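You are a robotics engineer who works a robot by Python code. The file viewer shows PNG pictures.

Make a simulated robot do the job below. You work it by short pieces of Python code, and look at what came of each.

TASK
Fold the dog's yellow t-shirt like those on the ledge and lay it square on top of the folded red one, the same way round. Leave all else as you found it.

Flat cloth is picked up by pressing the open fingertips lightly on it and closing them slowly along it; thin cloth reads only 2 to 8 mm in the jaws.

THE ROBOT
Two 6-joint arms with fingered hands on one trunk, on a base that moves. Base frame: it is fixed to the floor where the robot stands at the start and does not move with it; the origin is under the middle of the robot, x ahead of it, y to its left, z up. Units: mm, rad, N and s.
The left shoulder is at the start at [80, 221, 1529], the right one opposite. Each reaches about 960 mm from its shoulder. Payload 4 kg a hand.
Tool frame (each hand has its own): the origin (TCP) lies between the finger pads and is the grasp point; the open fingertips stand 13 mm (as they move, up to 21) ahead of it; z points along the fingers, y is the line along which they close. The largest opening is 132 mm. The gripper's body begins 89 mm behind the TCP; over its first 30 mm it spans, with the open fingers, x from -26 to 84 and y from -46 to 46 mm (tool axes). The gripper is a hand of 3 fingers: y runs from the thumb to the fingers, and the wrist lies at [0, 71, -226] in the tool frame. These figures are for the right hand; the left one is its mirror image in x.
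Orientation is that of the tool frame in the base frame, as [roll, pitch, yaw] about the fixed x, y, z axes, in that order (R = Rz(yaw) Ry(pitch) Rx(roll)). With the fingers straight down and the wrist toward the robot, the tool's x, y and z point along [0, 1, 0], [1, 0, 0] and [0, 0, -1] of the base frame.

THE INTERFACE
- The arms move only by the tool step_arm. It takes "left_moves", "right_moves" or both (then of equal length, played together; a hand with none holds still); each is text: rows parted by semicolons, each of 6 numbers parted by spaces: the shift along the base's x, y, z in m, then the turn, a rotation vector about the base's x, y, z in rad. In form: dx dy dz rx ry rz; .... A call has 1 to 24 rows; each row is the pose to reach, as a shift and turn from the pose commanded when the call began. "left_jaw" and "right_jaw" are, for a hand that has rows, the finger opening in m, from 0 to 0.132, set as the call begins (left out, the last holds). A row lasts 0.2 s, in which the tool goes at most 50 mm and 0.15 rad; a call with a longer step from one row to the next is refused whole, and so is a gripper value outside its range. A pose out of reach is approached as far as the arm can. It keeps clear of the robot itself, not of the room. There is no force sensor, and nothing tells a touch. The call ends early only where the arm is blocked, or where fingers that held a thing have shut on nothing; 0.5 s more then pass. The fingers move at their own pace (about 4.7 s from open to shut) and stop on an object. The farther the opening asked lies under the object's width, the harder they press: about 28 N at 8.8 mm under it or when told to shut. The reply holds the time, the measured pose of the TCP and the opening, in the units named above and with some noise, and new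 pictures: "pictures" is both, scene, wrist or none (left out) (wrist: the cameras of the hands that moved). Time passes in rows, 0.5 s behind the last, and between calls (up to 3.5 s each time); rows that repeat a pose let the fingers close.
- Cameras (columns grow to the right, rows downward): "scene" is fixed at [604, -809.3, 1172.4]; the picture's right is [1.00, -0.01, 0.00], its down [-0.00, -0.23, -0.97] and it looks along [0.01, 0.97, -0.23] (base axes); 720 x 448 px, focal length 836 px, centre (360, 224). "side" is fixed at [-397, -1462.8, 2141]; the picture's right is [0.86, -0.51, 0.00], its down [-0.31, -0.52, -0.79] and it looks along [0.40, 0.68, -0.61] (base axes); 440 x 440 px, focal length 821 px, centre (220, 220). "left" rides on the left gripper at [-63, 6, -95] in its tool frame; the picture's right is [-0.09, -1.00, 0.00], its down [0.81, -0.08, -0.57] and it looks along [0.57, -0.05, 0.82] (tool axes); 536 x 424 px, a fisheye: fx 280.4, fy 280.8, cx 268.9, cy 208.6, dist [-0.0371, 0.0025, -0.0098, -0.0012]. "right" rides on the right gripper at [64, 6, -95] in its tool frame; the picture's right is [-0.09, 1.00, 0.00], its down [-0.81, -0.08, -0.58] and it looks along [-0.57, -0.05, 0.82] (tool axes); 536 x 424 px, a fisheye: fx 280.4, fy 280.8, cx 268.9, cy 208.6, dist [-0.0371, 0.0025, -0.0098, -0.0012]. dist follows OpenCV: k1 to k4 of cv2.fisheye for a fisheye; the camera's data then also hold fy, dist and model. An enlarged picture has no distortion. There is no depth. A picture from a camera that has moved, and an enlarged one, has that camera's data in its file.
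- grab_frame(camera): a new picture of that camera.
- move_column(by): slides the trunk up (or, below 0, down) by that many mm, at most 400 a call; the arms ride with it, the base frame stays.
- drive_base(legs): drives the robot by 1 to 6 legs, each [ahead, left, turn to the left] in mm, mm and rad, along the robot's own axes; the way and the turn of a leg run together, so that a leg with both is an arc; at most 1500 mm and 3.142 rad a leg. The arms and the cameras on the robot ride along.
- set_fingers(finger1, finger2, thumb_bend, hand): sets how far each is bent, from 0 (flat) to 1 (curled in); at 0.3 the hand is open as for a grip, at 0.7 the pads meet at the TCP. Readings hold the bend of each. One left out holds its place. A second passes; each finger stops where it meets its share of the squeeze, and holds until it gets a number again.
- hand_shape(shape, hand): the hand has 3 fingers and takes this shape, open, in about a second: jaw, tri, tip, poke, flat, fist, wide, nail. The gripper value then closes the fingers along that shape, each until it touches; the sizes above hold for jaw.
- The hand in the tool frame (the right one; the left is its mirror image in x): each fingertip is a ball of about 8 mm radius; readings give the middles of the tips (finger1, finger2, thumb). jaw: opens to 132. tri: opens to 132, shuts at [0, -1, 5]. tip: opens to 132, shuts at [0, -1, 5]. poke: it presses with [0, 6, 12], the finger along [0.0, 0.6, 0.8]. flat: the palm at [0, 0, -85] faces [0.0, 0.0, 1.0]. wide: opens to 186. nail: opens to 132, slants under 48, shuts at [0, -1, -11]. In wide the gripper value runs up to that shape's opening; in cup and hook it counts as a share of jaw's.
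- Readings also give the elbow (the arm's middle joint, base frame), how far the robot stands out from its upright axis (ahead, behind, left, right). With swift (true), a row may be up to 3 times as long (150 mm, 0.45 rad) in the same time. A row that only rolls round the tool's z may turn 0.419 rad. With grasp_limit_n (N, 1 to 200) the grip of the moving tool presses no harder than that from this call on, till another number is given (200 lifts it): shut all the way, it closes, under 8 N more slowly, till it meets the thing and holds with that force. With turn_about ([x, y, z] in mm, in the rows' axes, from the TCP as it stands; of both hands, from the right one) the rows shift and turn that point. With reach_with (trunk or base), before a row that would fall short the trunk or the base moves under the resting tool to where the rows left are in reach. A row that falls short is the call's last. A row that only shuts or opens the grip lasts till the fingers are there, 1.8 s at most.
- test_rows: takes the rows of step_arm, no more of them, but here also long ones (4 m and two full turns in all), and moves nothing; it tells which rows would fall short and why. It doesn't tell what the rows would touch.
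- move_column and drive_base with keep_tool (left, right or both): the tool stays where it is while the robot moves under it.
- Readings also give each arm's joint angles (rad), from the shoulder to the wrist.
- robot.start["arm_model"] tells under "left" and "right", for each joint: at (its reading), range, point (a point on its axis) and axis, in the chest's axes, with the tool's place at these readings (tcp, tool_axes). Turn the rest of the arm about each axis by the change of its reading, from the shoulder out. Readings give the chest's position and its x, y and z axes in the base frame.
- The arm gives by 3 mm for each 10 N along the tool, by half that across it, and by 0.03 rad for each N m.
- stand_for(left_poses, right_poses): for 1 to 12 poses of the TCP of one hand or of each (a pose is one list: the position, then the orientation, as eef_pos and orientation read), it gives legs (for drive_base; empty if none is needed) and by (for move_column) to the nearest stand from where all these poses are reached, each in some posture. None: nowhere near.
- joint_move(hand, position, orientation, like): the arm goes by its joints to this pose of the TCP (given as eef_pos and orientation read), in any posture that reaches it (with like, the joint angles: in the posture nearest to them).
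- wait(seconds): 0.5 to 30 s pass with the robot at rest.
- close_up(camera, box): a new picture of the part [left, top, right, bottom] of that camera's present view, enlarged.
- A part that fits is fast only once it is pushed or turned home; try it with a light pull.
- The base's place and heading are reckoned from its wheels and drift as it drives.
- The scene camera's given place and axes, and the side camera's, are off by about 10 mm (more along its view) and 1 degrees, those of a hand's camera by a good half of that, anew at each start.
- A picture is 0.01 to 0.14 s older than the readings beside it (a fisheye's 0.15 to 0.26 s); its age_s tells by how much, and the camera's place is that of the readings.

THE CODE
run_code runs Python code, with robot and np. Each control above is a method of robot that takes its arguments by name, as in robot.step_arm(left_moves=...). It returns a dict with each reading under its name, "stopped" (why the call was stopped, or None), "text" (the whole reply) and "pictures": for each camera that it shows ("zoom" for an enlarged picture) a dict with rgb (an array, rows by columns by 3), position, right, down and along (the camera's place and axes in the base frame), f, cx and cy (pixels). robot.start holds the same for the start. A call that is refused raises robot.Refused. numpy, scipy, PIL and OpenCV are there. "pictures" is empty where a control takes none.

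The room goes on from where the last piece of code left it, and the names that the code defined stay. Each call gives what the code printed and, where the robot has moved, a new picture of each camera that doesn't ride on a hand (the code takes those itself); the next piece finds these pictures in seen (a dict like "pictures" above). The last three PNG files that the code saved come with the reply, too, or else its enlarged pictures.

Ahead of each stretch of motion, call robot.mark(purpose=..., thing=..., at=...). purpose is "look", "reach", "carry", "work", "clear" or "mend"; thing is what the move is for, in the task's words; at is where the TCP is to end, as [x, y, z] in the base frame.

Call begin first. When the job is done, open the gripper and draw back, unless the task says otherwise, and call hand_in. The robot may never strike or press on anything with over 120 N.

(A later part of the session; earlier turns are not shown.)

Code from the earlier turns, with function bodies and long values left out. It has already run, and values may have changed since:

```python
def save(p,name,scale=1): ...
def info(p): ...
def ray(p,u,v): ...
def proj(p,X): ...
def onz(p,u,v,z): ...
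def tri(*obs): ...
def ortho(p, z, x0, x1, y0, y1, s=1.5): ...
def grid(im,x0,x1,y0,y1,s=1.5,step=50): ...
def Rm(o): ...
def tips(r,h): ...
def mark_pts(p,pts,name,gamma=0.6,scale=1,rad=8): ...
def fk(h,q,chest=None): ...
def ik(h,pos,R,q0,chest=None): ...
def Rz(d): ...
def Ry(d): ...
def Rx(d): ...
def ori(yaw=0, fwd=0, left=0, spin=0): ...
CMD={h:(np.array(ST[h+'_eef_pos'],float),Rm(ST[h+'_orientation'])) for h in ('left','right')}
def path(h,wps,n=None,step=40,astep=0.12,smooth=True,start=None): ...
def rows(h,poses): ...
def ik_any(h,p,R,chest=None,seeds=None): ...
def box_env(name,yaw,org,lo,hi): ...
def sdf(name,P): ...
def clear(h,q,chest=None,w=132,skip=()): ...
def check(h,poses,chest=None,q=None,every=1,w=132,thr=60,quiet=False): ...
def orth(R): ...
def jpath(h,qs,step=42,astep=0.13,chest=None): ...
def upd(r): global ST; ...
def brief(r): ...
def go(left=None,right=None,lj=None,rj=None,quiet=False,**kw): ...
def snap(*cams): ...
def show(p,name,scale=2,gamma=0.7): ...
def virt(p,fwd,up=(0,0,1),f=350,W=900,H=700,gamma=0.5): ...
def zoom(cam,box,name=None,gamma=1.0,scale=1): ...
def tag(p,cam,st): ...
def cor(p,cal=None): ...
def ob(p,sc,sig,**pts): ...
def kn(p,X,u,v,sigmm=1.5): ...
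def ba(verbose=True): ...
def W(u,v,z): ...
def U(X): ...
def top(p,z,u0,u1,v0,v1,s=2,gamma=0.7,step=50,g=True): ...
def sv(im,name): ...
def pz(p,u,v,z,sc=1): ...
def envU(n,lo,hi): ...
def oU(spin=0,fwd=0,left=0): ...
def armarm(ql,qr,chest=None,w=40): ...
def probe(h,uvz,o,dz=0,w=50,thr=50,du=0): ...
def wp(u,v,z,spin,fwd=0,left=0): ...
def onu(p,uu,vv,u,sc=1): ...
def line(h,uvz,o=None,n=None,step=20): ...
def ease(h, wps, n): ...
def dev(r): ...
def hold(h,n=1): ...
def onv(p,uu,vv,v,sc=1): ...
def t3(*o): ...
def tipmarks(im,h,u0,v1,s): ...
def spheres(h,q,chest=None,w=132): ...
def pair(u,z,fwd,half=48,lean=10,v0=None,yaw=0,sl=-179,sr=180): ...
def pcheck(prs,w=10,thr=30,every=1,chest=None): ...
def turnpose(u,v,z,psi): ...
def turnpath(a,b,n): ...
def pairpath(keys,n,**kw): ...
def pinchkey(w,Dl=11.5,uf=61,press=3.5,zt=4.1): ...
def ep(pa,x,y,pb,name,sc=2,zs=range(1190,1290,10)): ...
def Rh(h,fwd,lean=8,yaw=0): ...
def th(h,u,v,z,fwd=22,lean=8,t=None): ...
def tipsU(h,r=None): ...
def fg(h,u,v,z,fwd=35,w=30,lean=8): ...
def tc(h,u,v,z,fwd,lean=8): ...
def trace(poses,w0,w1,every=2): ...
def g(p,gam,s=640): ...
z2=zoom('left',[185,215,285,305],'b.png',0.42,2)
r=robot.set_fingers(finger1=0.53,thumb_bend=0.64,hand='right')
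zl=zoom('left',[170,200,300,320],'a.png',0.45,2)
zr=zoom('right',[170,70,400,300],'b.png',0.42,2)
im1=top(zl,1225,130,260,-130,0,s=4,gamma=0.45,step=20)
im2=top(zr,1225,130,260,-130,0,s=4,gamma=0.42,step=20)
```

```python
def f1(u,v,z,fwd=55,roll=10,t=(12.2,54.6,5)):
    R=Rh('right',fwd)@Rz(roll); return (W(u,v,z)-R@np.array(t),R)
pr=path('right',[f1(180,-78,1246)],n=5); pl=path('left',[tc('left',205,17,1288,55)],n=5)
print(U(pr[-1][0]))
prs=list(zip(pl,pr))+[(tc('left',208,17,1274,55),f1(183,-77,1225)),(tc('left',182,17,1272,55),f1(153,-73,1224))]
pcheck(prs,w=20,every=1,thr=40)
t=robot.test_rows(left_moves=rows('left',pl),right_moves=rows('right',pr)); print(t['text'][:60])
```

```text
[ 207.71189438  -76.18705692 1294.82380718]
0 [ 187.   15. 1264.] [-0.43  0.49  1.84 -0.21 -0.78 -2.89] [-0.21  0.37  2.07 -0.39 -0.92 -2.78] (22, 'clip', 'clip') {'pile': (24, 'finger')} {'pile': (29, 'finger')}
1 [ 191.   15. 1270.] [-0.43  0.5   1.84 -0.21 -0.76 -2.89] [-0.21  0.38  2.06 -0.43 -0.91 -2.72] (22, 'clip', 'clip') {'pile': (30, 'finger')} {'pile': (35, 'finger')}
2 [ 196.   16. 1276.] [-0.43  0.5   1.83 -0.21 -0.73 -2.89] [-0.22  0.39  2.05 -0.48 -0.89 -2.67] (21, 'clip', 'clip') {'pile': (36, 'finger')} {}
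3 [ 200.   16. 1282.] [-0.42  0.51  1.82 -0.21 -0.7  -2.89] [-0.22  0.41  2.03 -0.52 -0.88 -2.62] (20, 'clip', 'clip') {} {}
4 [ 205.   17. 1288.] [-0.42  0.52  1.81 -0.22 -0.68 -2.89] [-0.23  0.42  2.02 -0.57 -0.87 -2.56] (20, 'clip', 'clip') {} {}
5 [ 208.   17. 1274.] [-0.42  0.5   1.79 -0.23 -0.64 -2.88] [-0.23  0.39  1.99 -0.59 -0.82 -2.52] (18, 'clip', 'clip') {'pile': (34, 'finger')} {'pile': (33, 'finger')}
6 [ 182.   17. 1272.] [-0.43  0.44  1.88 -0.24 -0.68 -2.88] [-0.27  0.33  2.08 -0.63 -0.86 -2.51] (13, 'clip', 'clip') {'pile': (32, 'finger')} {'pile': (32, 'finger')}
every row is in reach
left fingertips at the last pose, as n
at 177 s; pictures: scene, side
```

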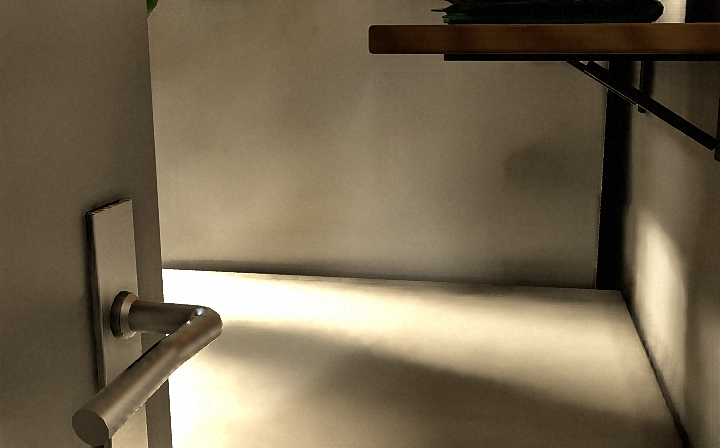

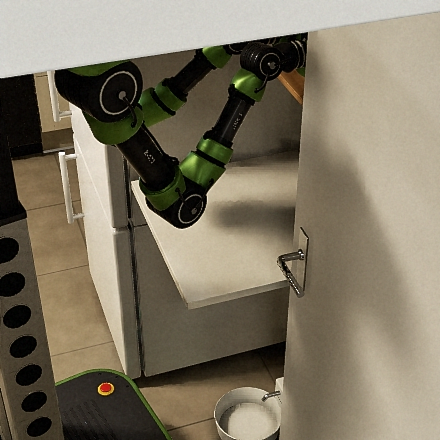

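```python
pr=path('right',[f1(180,-78,1244)],n=5); pl=path('left',[tc('left',207,17,1290,55)],n=5)
robot.mark(purpose='mend',thing="ruck in the yellow t-shirt's hem flap",at=[float(x) for x in f1(153,-73,1224)[0]])
r=go(left=pl,right=pr,quiet=True)
r=robot.set_fingers(finger1=0.42,hand='right'); upd(r); print(r['stopped']); dev(r); print(tipsU('right'))
zl=zoom('left',[110,60,370,320],'a.png',0.45,2)
zr=zoom('right',[190,50,440,300],'b.png',0.42,2)
```

```text
None
left U [ 207.6   16.7 1289.2] dev [ 0.6 -0.4 -0.8] w 0.0 [[-12.0, 7.2, 7.1], [12.0, 0.6, 3.3], [1.0, -0.9, 3.0]] [0.7, 0.73, 0.7]
right U [ 207.5  -75.7 1293.6] dev [-0.2  0.6  0.8] w 62.1 [[11.5, 54.4, 5.4], [-11.4, -13.3, -2.6], [-0.4, -22.6, 4.8]] [0.42, 0.79, 0.63]
[[180.3, -76.8, 1244.8], [212.9, -67.2, 1308.1], [224.5, -78.5, 1308.9]]
zoom left 186 a.png
zoom right 187 b.png
at 179 s; pictures: scene, side, a.png, b.png
```

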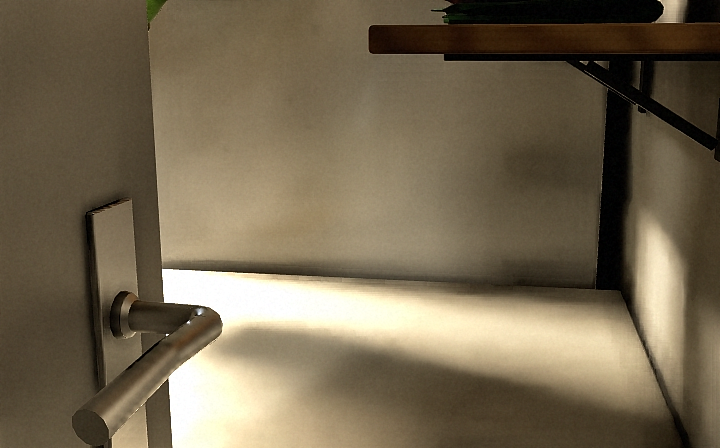

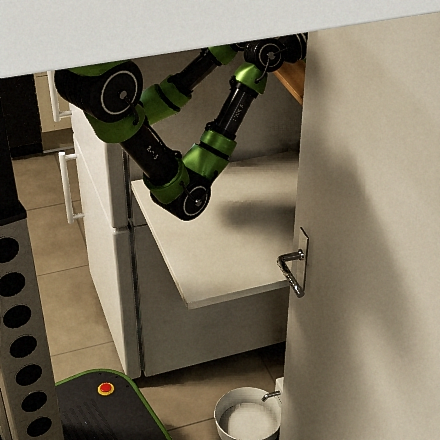

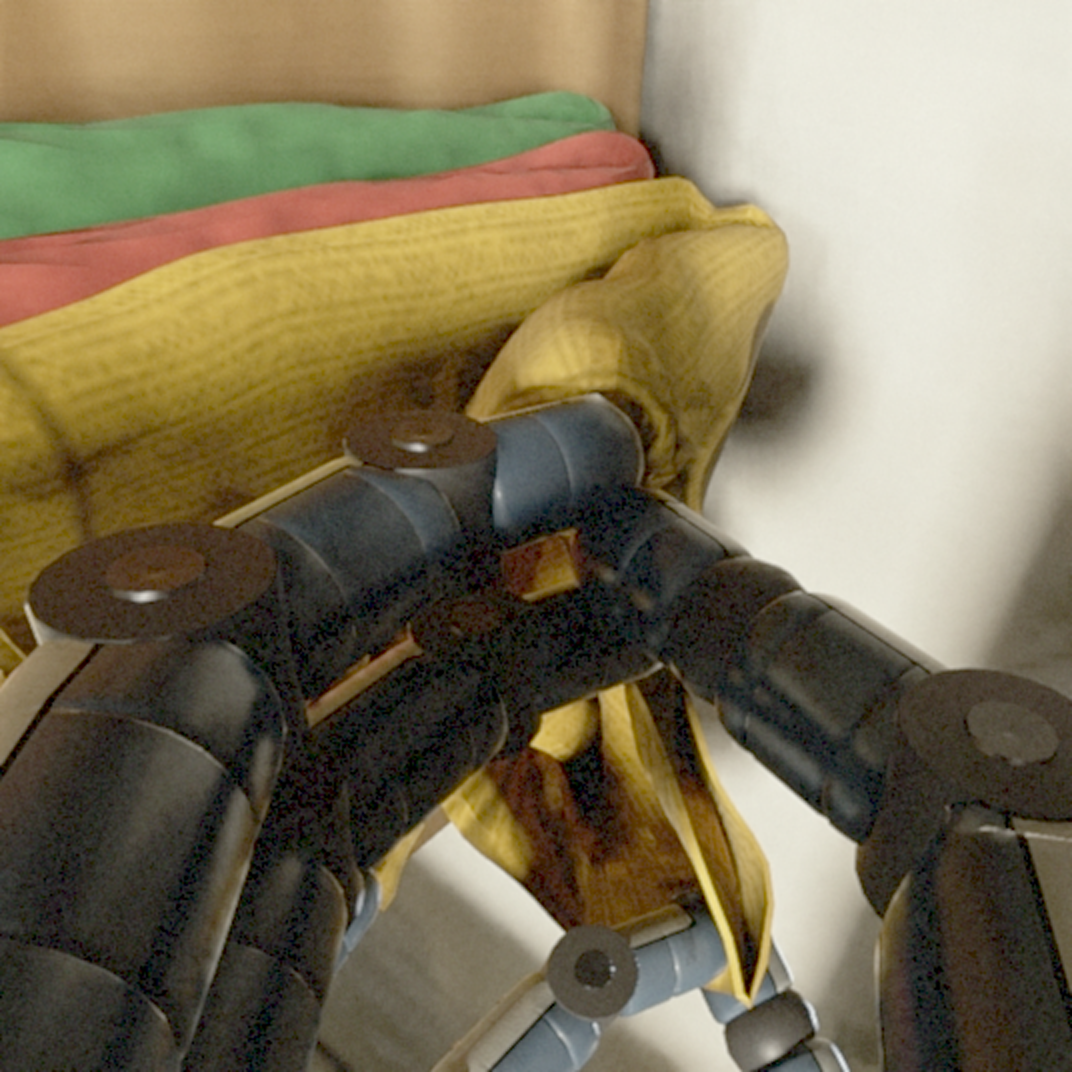

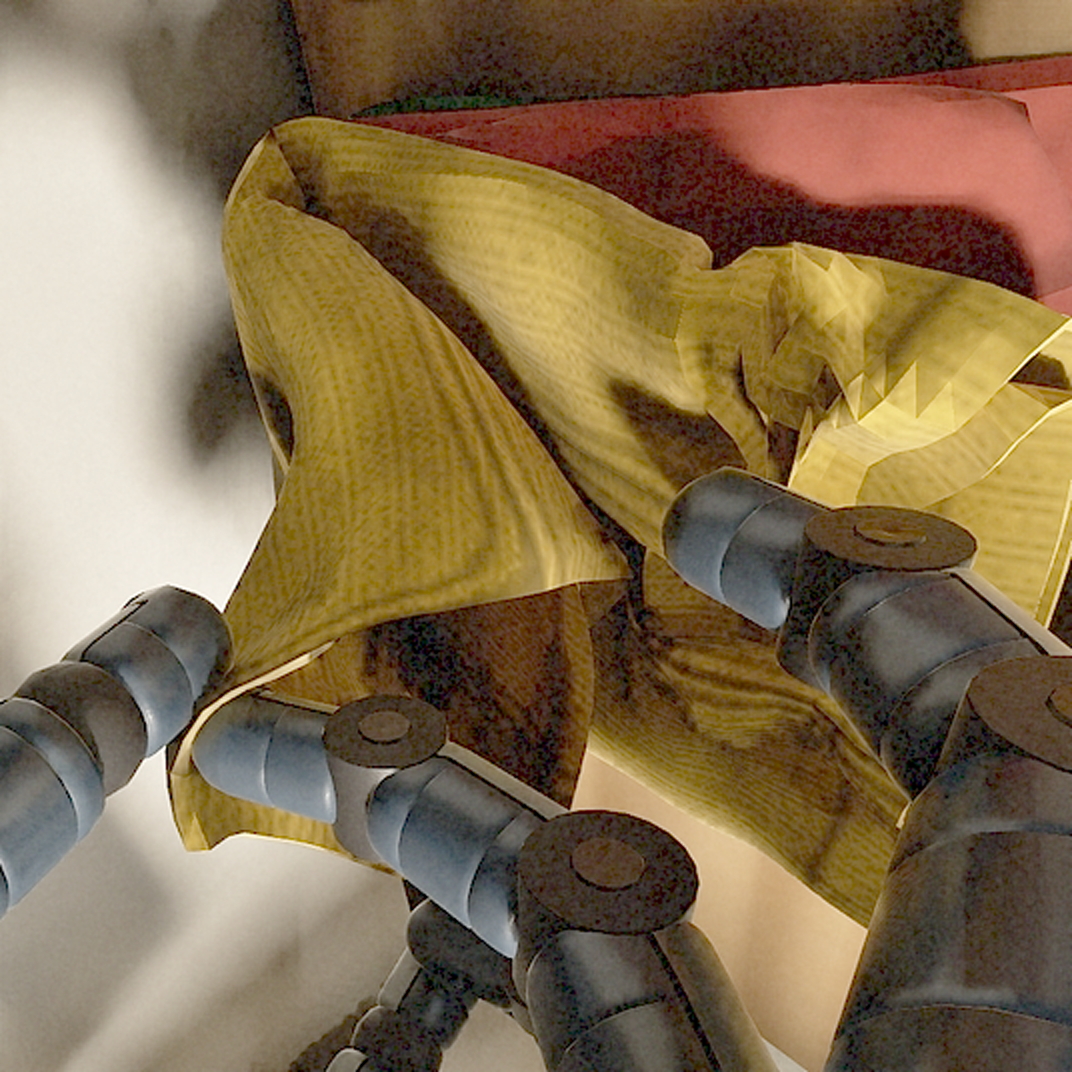

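```python
z3=zoom('right',[315,80,475,220],'a.png',0.5,2)
im1=top(z3,1220,130,260,-130,0,s=4,gamma=0.5,step=20); im2=top(z3,1230,130,260,-130,0,s=4,gamma=0.5,step=20)
sv(np.hstack([im1,im2]),'c.png')
z2=zoom('left',[150,215,290,320],'b.png',0.42,2)
print(U(cor(z3)['position']))
```

```text
zoom right 188 a.png
zoom left 189 b.png
[ 121.14550045 -154.01840325 1336.8782618 ]
at 179 s; pictures: a.png, c.png, b.png
```

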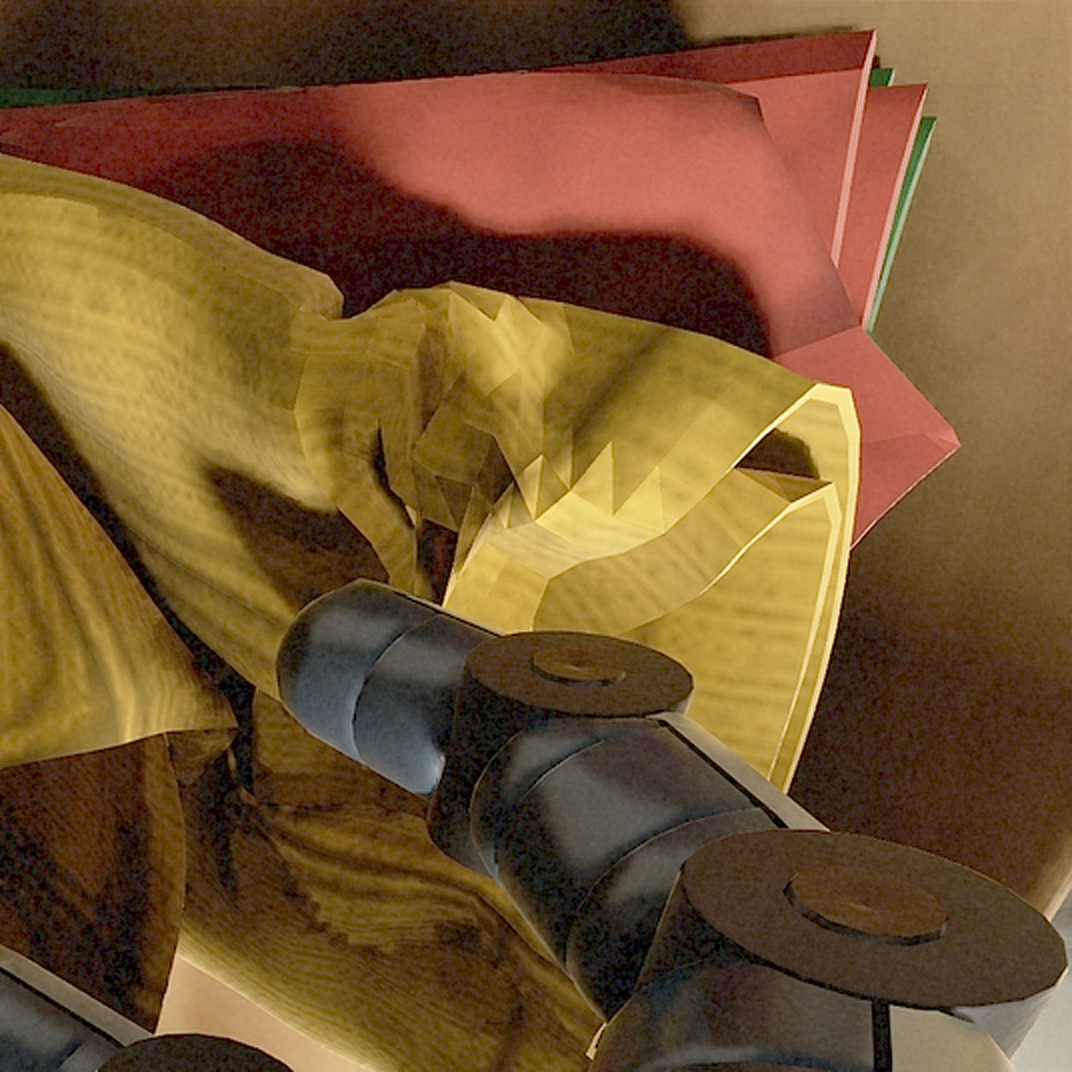

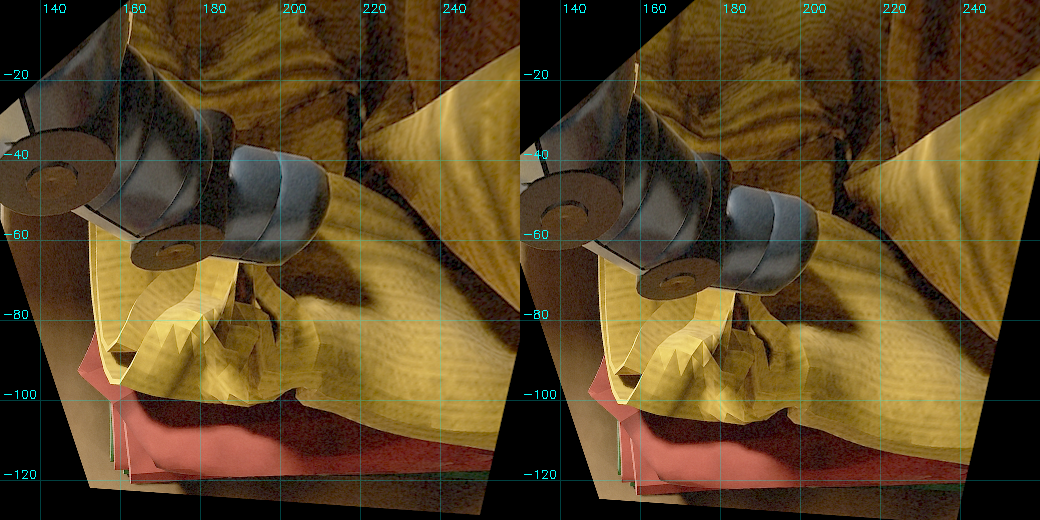

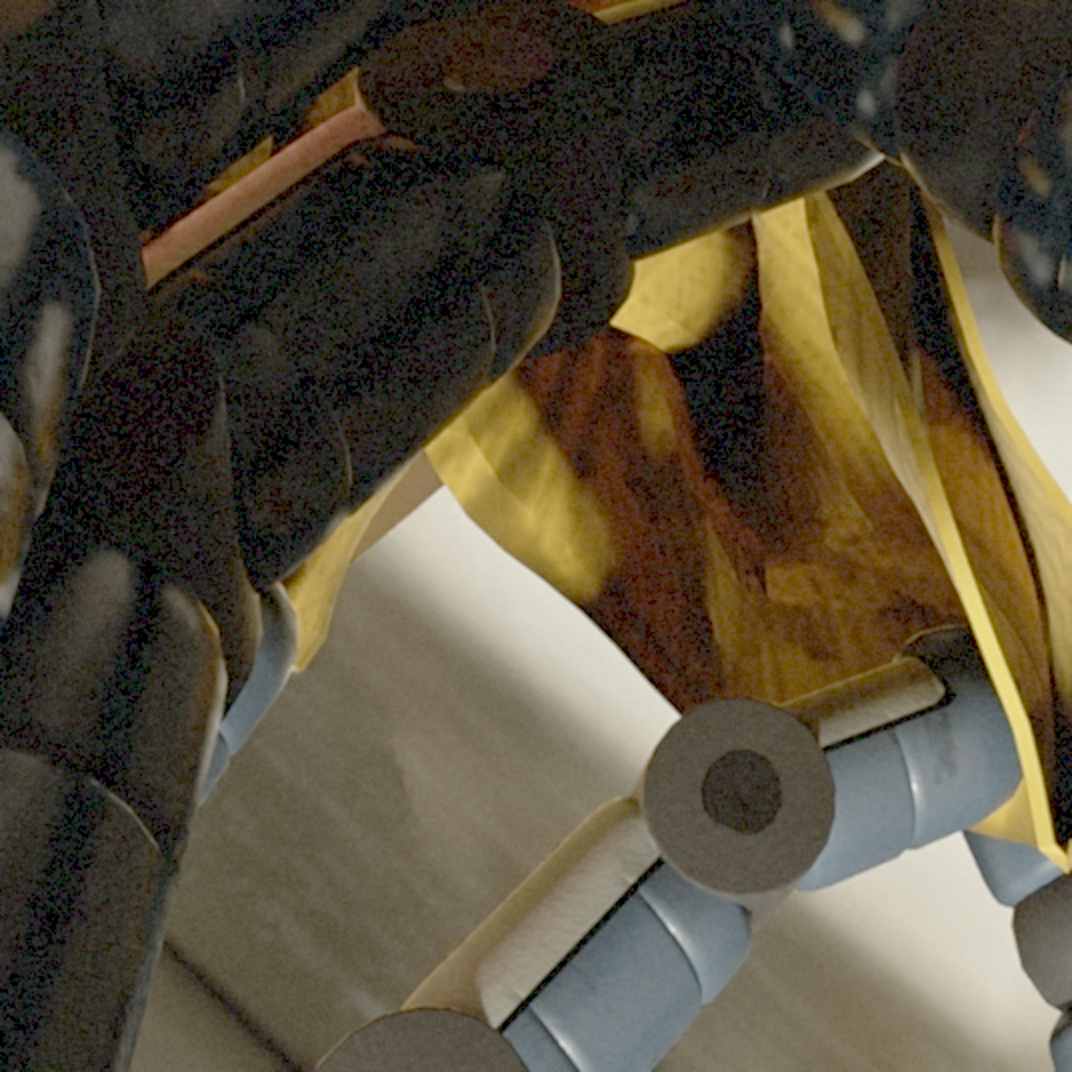

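```python
T1=(11.5,54.4,5.4)
kr=[(180,-79,1235),(180,-80,1226),(178,-80,1222.5),(172,-80,1222),(166,-79.5,1222),(160,-79,1222),(155,-78.5,1222),(151,-78,1222.5)]
pr=[f1(*k,t=T1) for k in kr]
pl=[tc('left',k[0]+28,17,k[2]+49,55) for k in kr]
r=go(left=pl,right=pr,quiet=True); dev(r); print(tipsU('right'))
zl=zoom('left',[110,60,370,320],'a.png',0.45,2)
zr=zoom('right',[170,50,440,320],'b.png',0.45,2)
```

```text
left U [ 179.2   17.  1270.3] dev [ 0.2 -0.1 -1.2] w 0.0 [[-12.0, 7.2, 7.1], [12.0, 0.6, 3.3], [1.0, -0.9, 3.0]] [0.7, 0.73, 0.7]
right U [ 178.1  -76.4 1271.9] dev [-0.1  0.5  0.7] w 61.2 [[11.3, 53.2, 5.2], [-11.4, -13.3, -2.6], [-0.4, -22.6, 4.8]] [0.43, 0.79, 0.63]
[[151.4, -77.5, 1224.2], [183.6, -67.9, 1286.4], [195.1, -79.2, 1287.2]]
zoom left 190 a.png
zoom right 191 b.png
at 182 s; pictures: scene, side, a.png, b.png
```

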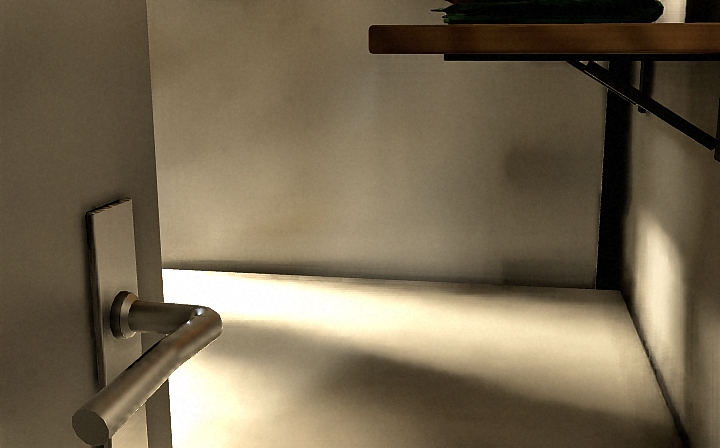

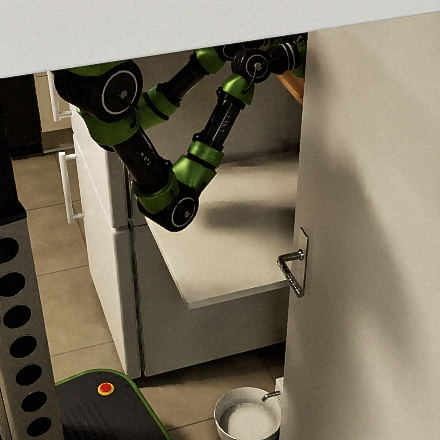

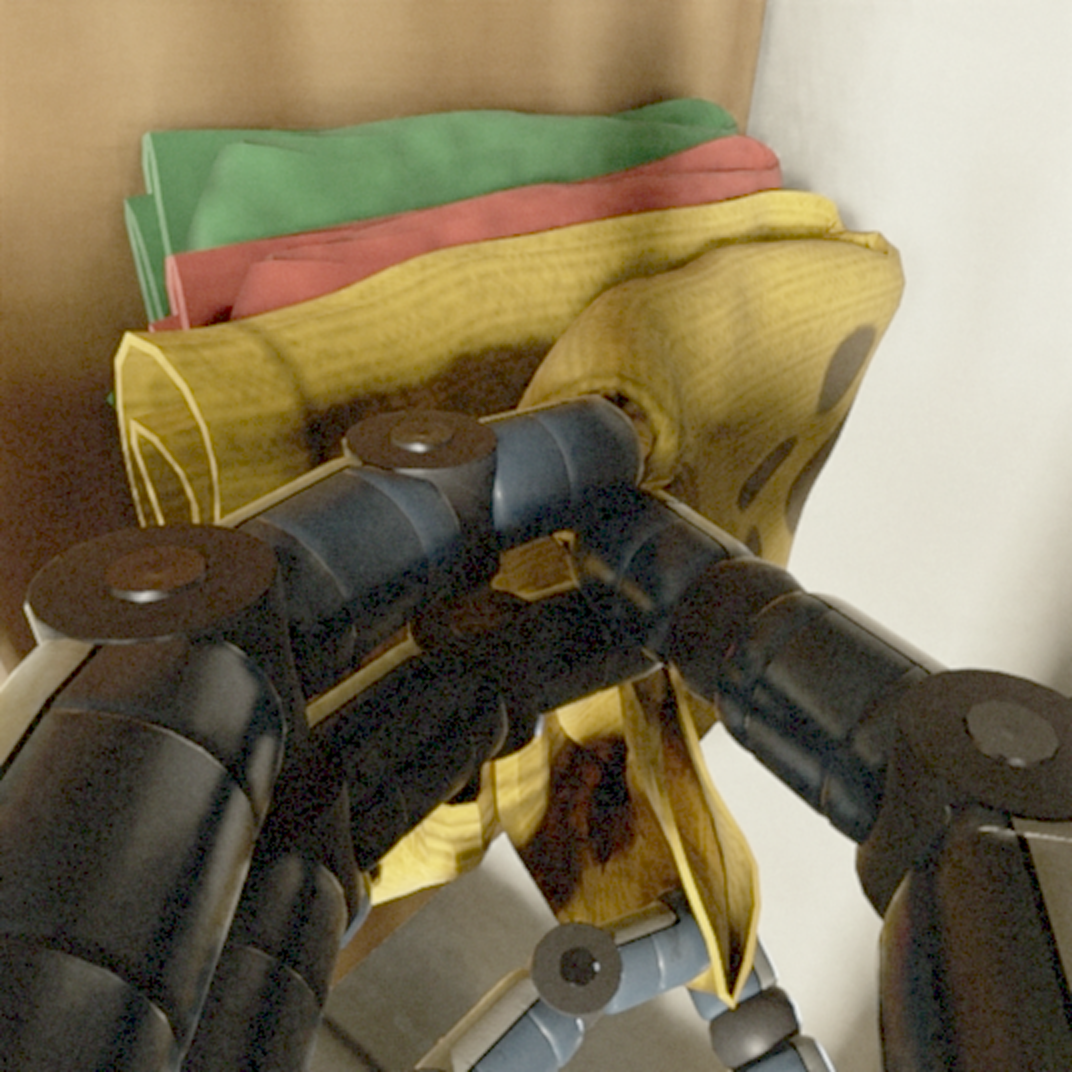

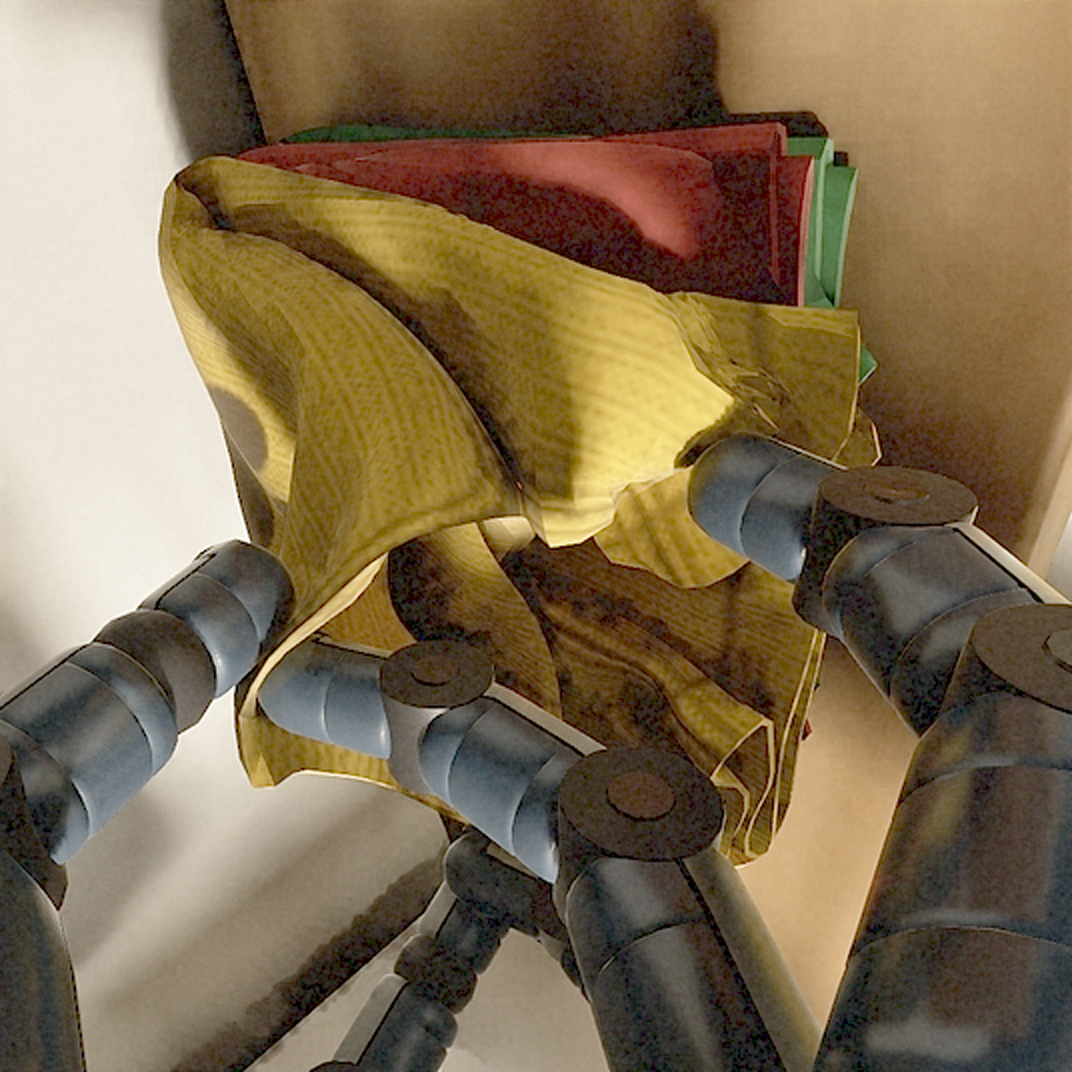

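```python
for nm,(x,y) in dict(corner=(857,312),side1=(670,293),side2=(560,250),side3=(440,207),side4=(300,172),tip=(877,455),hemmid=(820,640),seam=(555,545),seam2=(612,510),pleat=(735,405),redc=(785,123)).items(): print(nm,[pz(zr,x,y,z,2).tolist() for z in (1210,1220,1230)])
print('seam',t3((zl,478,805,2),(zr,555,545,2)),t3((zl,483,860,2),(zr,540,490,2)))
print('hemL',t3((zl,128,335,2),(zr,738,865,2)),'loop',[pz(zr,770,718,z,2).tolist() for z in (1220,1226)])
z3=zoom('right',[290,90,420,220],'a.png',0.5,2)
im1=top(zr,1215,120,350,-140,60,s=2.3,gamma=0.45); im2=top(zl,1215,120,350,-140,60,s=2.3,gamma=0.45)
sv(np.hstack([im1,im2]),'c.png')
```

```text
corner [[148.5, -97.1, 1210.0], [143.1, -102.6, 1220.0], [137.7, -108.0, 1230.0]]
side1 [[177.4, -95.5, 1210.0], [169.3, -101.2, 1220.0], [161.2, -106.8, 1230.0]]
side2 [[199.7, -99.8, 1210.0], [189.4, -105.0, 1220.0], [179.2, -110.3, 1230.0]]
side3 [[229.6, -104.8, 1210.0], [216.5, -109.6, 1220.0], [203.5, -114.3, 1230.0]]
side4 [[277.4, -109.3, 1210.0], [259.8, -113.7, 1220.0], [242.2, -118.0, 1230.0]]
tip [[143.0, -77.3, 1210.0], [138.2, -84.6, 1220.0], [133.3, -92.0, 1230.0]]
hemmid [[147.3, -38.1, 1210.0], [142.1, -49.2, 1220.0], [136.8, -60.3, 1230.0]]
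seam [[211.2, -31.1, 1210.0], [199.9, -42.9, 1220.0], [188.5, -54.6, 1230.0]]
seam2 [[192.8, -48.4, 1210.0], [183.2, -58.5, 1220.0], [173.6, -68.6, 1230.0]]
pleat [[165.6, -79.3, 1210.0], [158.6, -86.5, 1220.0], [151.6, -93.7, 1230.0]]
redc [[160.1, -118.8, 1210.0], [153.7, -122.3, 1220.0], [147.2, -125.7, 1230.0]]
seam (array([ 178.9,  -64.4, 1238.1]), [0.3, 0.3]) (array([ 176.6,  -78.6, 1241.4]), [0.5, 0.5])
hemL (array([ 153.3,   37.3, 1216. ]), [2.4, 2.4]) loop [[149.1, -24.8, 1220.0], [145.5, -33.0, 1226.0]]
zoom right 192 a.png
at 182 s; pictures: a.png, c.png
```

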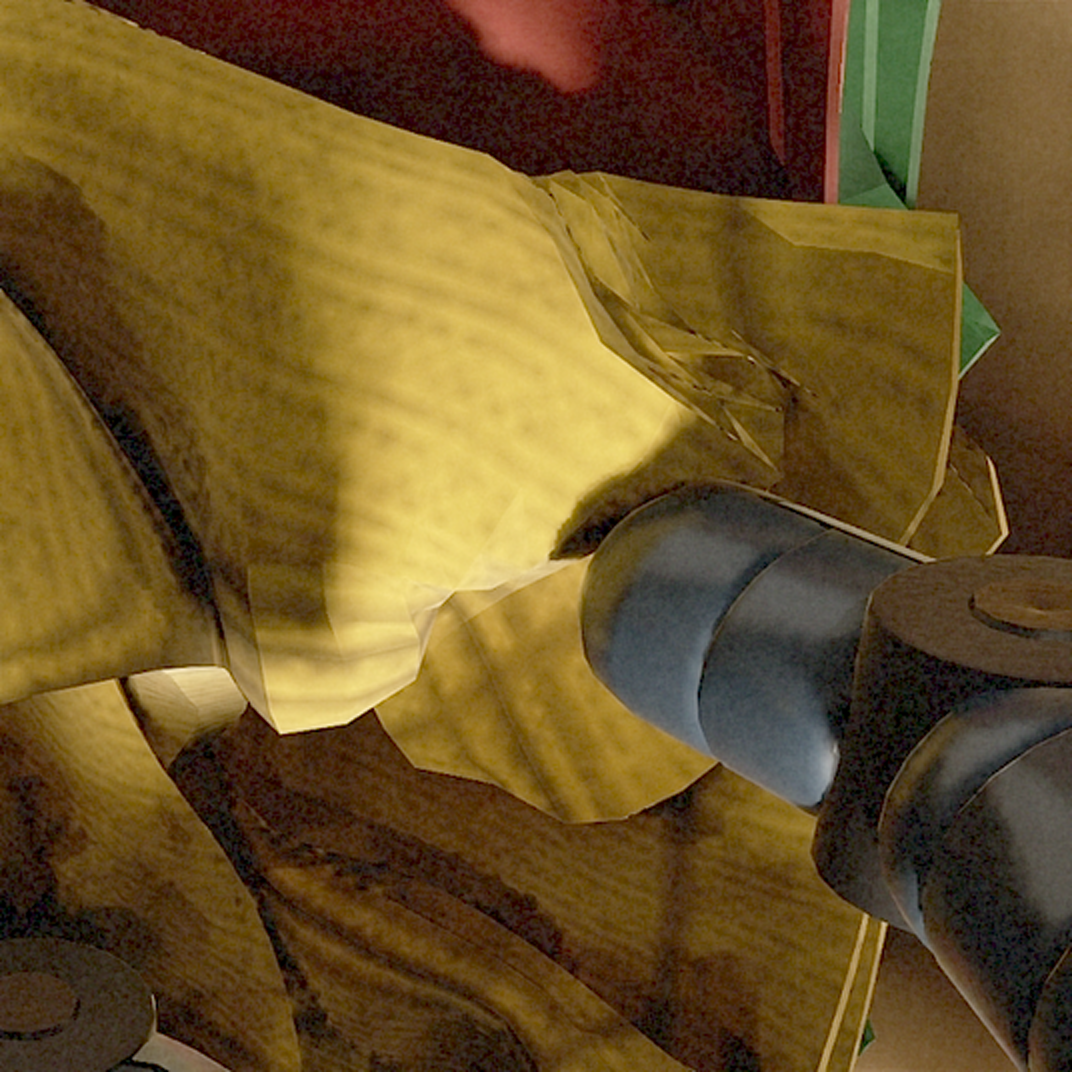

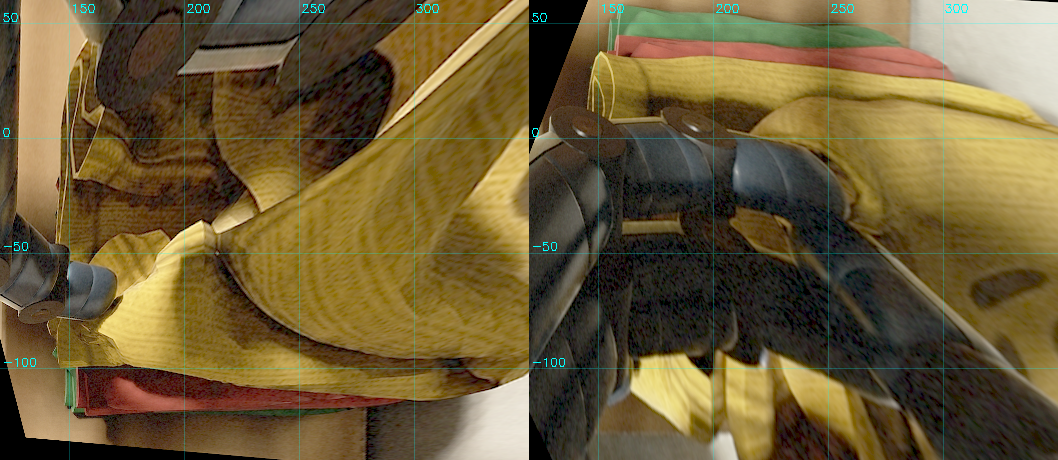

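```python
PT=np.array([-6,-18,1.])
def pk(u,v,z,fwd,roll=0): return f1(u,v,z,fwd,roll,t=PT)
print(U(CMD['right'][0]+CMD['right'][1]@PT))
pr=path('right',[pk(186,-76,1285,46,6),pk(174,-80,1263,42,2),pk(166,-82,1244,42,0)],n=8)
pl=path('left',[tc('left',178,16,1270,49),tc('left',170,13,1255,46),tc('left',164,12,1241,45)],n=8)
for p,R in pr: print(U(p+R@PT).round(),U(p+R@np.array(T1)).round())
pcheck(list(zip(pl,pr)),w=10,every=3,thr=30)
robot.mark(purpose='mend',thing="yellow t-shirt's collar end, laid even with its hem",at=[float(x) for x in pr[-1][0]])
r=go(left=pl,right=pr,quiet=True); dev(r); print(tipsU('left'),tipsU('right'))
zl=zoom('left',[140,40,430,330],'a.png',0.45,2)
zr=zoom('right',[110,50,400,340],'b.png',0.45,2)
```

```text
[ 189.53837567  -73.99572437 1286.26620874]
[ 190.  -74. 1286.] [ 149.  -79. 1224.]
[ 189.  -74. 1286.] [ 146.  -81. 1225.]
[ 188.  -75. 1286.] [ 143.  -83. 1227.]
[ 186.  -76. 1285.] [ 139.  -85. 1228.]
[ 182.  -77. 1280.] [ 134.  -88. 1224.]
[ 176.  -79. 1268.] [ 127.  -93. 1214.]
[ 171.  -81. 1257.] [ 121.  -96. 1203.]
[ 166.  -82. 1244.] [ 117.  -99. 1191.]
0 [ 179.   17. 1271.] [-0.43  0.45  1.89 -0.23 -0.71 -2.88] [-0.25  0.34  2.09 -0.56 -0.9  -2.58] (19, 'clip', 'clip') {} {}
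3 [ 178.   16. 1270.] [-0.43  0.49  1.88 -0.2  -0.82 -2.9 ] [-0.23  0.39  2.1  -0.44 -1.04 -2.7 ] (22, 'clip', 'clip') {} {}
6 [ 167.   12. 1249.] [-0.44  0.47  1.89 -0.21 -0.87 -2.89] [-0.21  0.34  2.13 -0.35 -1.07 -2.81] (24, 'clip', 'clip') {'pile': (13, 'finger')} {'pile': (9, 'finger')}
7 [ 164.   12. 1241.] [-0.44  0.45  1.89 -0.21 -0.87 -2.88] [-0.21  0.31  2.14 -0.33 -1.04 -2.82] (26, 'clip', 'clip') {'pile': (6, 'finger')} {'pile': (-2, 'finger')}
left U [ 164.1   12.1 1240.7] dev [ 0.2  0.  -0.3] w 0.0 [[-12.0, 7.2, 7.1], [12.0, 0.6, 3.3], [1.0, -0.9, 3.0]] [0.7, 0.73, 0.7]
right U [ 151.6  -88.4 1232.5] dev [-0.9 -0.1  0.4] w 62.4 [[12.6, 54.4, 4.9], [-11.4, -13.3, -2.6], [-0.4, -22.6, 4.8]] [0.42, 0.79, 0.63]
[[165.0, 22.8, 1229.3], [165.0, -0.3, 1239.3], [166.8, 10.7, 1239.3]] [[115.4, -99.8, 1191.3], [158.8, -77.5, 1244.5], [171.6, -87.4, 1244.1]]
zoom left 193 a.png
zoom right 194 b.png
at 184 s; pictures: scene, side, a.png, b.png
```

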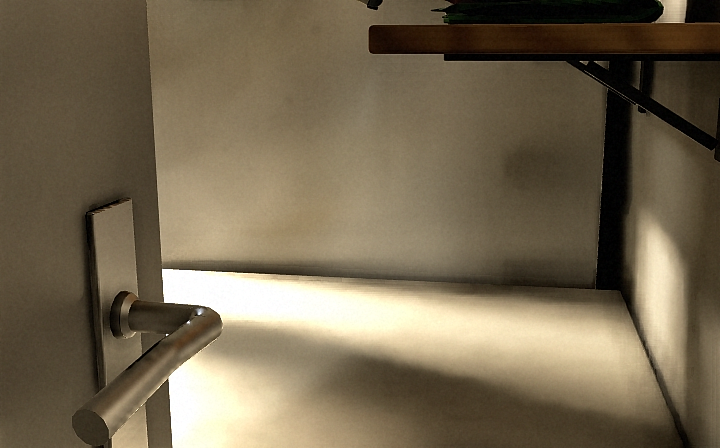

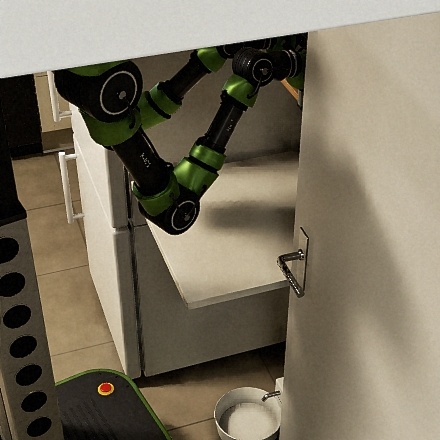

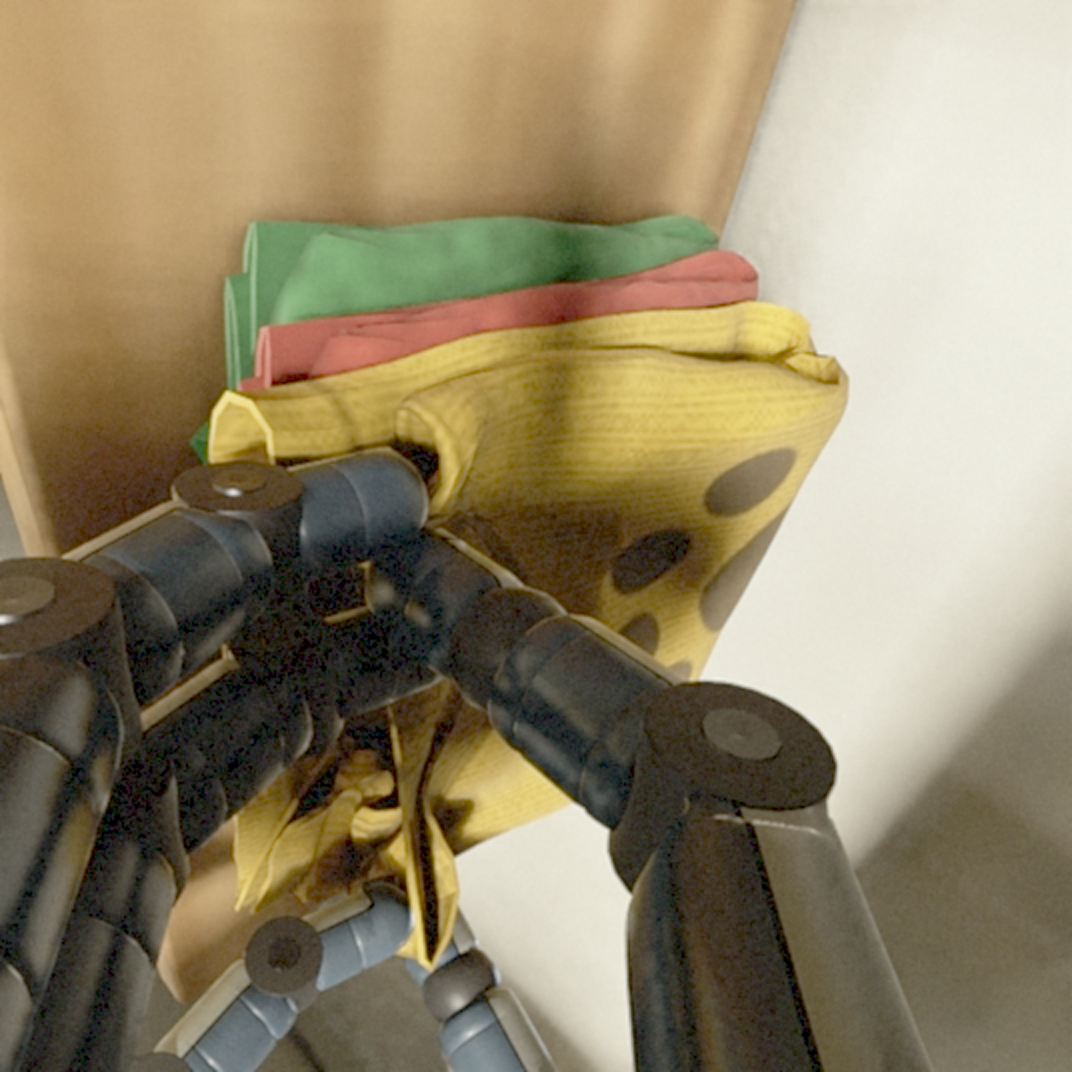

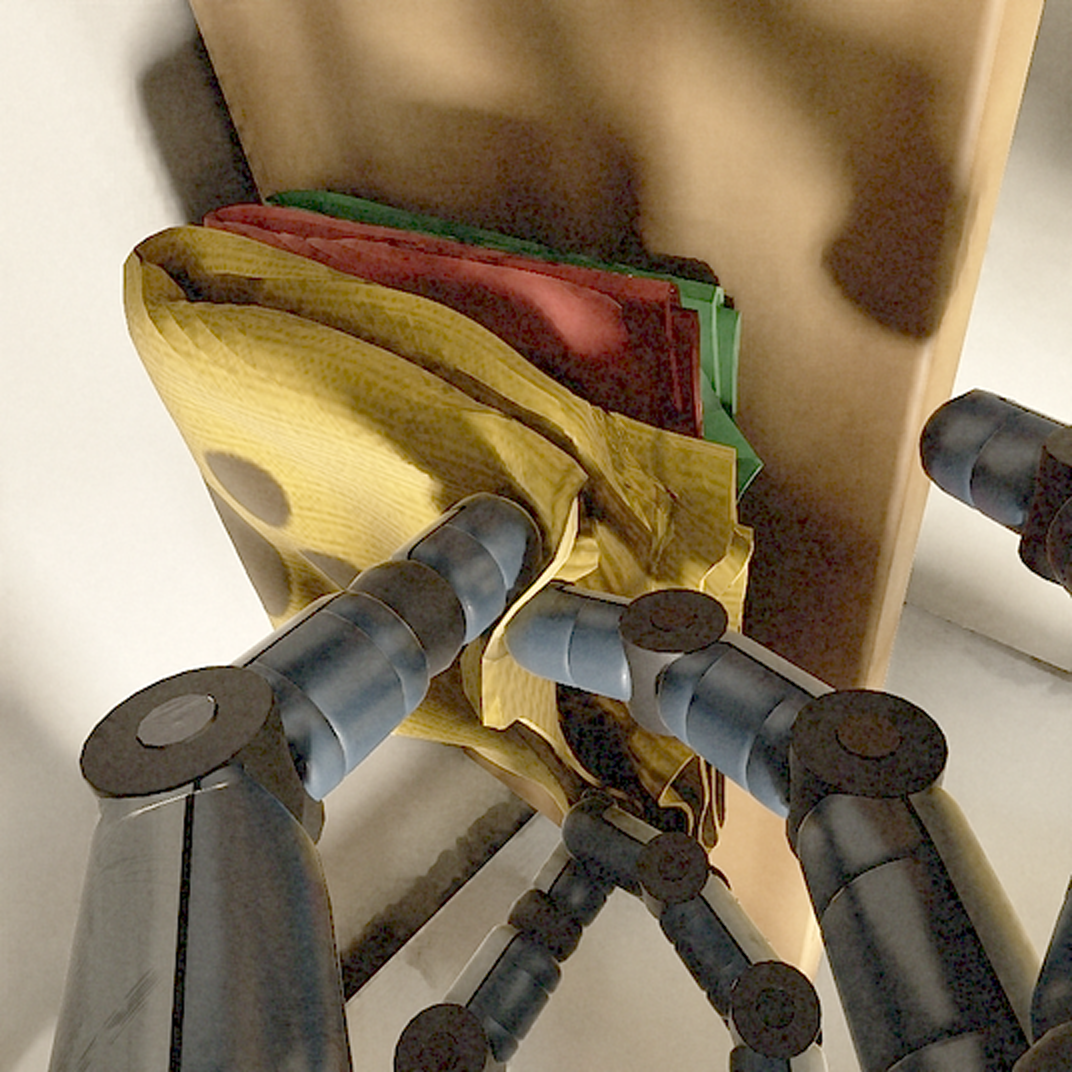

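```python
print('toe3',t3((zl,635,640,2),(zr,325,568,2)),'toe4',t3((zl,678,672,2),(zr,248,490,2)))
print('toe2',[pz(zl,650,562,z,2).tolist() for z in (1232,1236,1240)],'toe1',[pz(zl,750,482,z,2).tolist() for z in (1232,1236,1240)])
print('fold R',[onv(zr,125,300,v,2).tolist() for v in (-100,-104,-109)],[onv(zr,170,228,v,2).tolist() for v in (-104,-109,-113)],'red',onv(zr,205,220,-109,2))
print('fold L',[onv(zl,848,390,v,2).tolist() for v in (15,22,26)],[onv(zl,808,325,v,2).tolist() for v in (22,26,30)],'red',onv(zl,758,285,27,2))
print('hemR',[pz(zr,737,450,z,2).tolist() for z in (1208,1214)],'hemL',[pz(zl,228,393,z,2).tolist() for z in (1212,1218)])
print('shR',[pz(zr,588,478,z,2).tolist() for z in (1230,1238,1245)],'shL',[pz(zl,398,420,z,2).tolist() for z in (1222,1228)])
print('colRtip',t3((zl,430,968,2),(zr,497,728,2)))
```

```text
toe3 (array([ 247.8,  -44.8, 1241.9]), [1.9, 1.9]) toe4 (array([ 266.9,  -63.4, 1247. ]), [0.4, 0.4])
toe2 [[257.7, -28.7, 1232.0], [249.0, -22.4, 1236.0], [240.3, -16.0, 1240.0]] toe1 [[303.9, -20.6, 1232.0], [292.7, -14.7, 1236.0], [281.5, -8.7, 1240.0]]
fold R [[309.8, -100.0, 1239.6], [296.6, -104.0, 1243.3], [280.1, -109.0, 1247.9]] [[339.6, -104.0, 1211.0], [319.7, -109.0, 1218.1], [303.8, -113.0, 1223.8]] red [ 316. -109. 1210.]
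fold L [[298.5, 15.0, 1247.6], [279.3, 22.0, 1253.1], [268.3, 26.0, 1256.2]] [[309.1, 22.0, 1228.2], [296.3, 26.0, 1232.9], [283.5, 30.0, 1237.5]] red [ 307.9   27.  1212.1]
hemR [[149.3, -94.4, 1208.0], [145.2, -99.1, 1214.0]] hemL [[151.8, 36.1, 1212.0], [148.4, 39.4, 1218.0]]
shR [[162.4, -96.7, 1230.0], [153.9, -104.6, 1238.0], [146.5, -111.5, 1245.0]] shL [[175.0, 30.0, 1222.0], [169.5, 34.2, 1228.0]]
colRtip (array([ 156.8,  -70.4, 1262. ]), [0.2, 0.2])
at 184 s; pictures: none, as the robot has not moved
```

```python
robot.mark(purpose='clear',thing='yellow t-shirt',at=[float(x) for x in W(95,-88,1285)])
r=robot.set_fingers(thumb_bend=0.58,finger2=0.77,hand='right'); upd(r); print(r['stopped'],tipsU('right'))
kl=[(166,12,1243,45),(168,12,1245,45),(169,12,1247,45),(168,12,1247,45),(161,12,1246,45),(151,12,1244,45),(140,12,1242,45),(128,12,1241,45),(116,13,1243,45),(106,14,1254,44),(100,15,1270,42),(98,16,1284,40),(98,16,1290,39)]
kr=[(151,-88.5,1232,42),(149,-88.5,1232,42),(146,-88.5,1232,42),(141,-88.5,1231,42),(134,-88.5,1230,42),(126,-88.5,1229,42),(118,-88.5,1229,42),(110,-88.5,1230,42),(103,-88.5,1236,42),(98,-88.5,1250,41),(96,-88.5,1268,40),(96,-88.5,1283,39),(96,-88.5,1290,39)]
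pl=[tc('left',*k) for k in kl]; pr=[tc('right',*k) for k in kr]
r=go(left=pl,right=pr,lj=34,quiet=True); dev(r); print(tipsU('left'),tipsU('right'))
zl=zoom('left',[190,40,400,250],'a.png',0.5,2)
zr=zoom('right',[130,45,340,255],'b.png',0.45,2)
im1=top(zl,1230,120,350,-160,80,s=2.2,gamma=0.5); im2=top(zr,1230,120,350,-160,80,s=2.2,gamma=0.45)
sv(np.hstack([im1,im2]),'c.png')
```

```text
None [[115.5, -99.2, 1191.4], [151.6, -76.6, 1239.3], [177.0, -86.8, 1249.8]]
left U [  98.1   16.5 1289.4] dev [ 0.2  0.4 -0.6] w 36.0 [[-11.9, 24.8, 5.2], [12.2, 24.0, 4.7], [0.3, -25.8, 4.5]] [0.6, 0.6, 0.59]
right U [  95.2  -88.2 1290.3] dev [-0.7  0.4  0.3] w 70.2 [[12.6, 54.4, 4.9], [-11.7, -4.2, -3.6], [-0.5, -30.2, 4.0]] [0.42, 0.77, 0.57]
[[82.9, 27.1, 1268.5], [81.5, 3.3, 1272.2], [121.1, 16.0, 1302.1]] [[57.0, -99.7, 1250.9], [95.2, -77.2, 1297.0], [121.1, -87.3, 1306.3]]
zoom left 195 a.png
zoom right 196 b.png
at 188 s; pictures: scene, side, a.png, b.png, c.png
```

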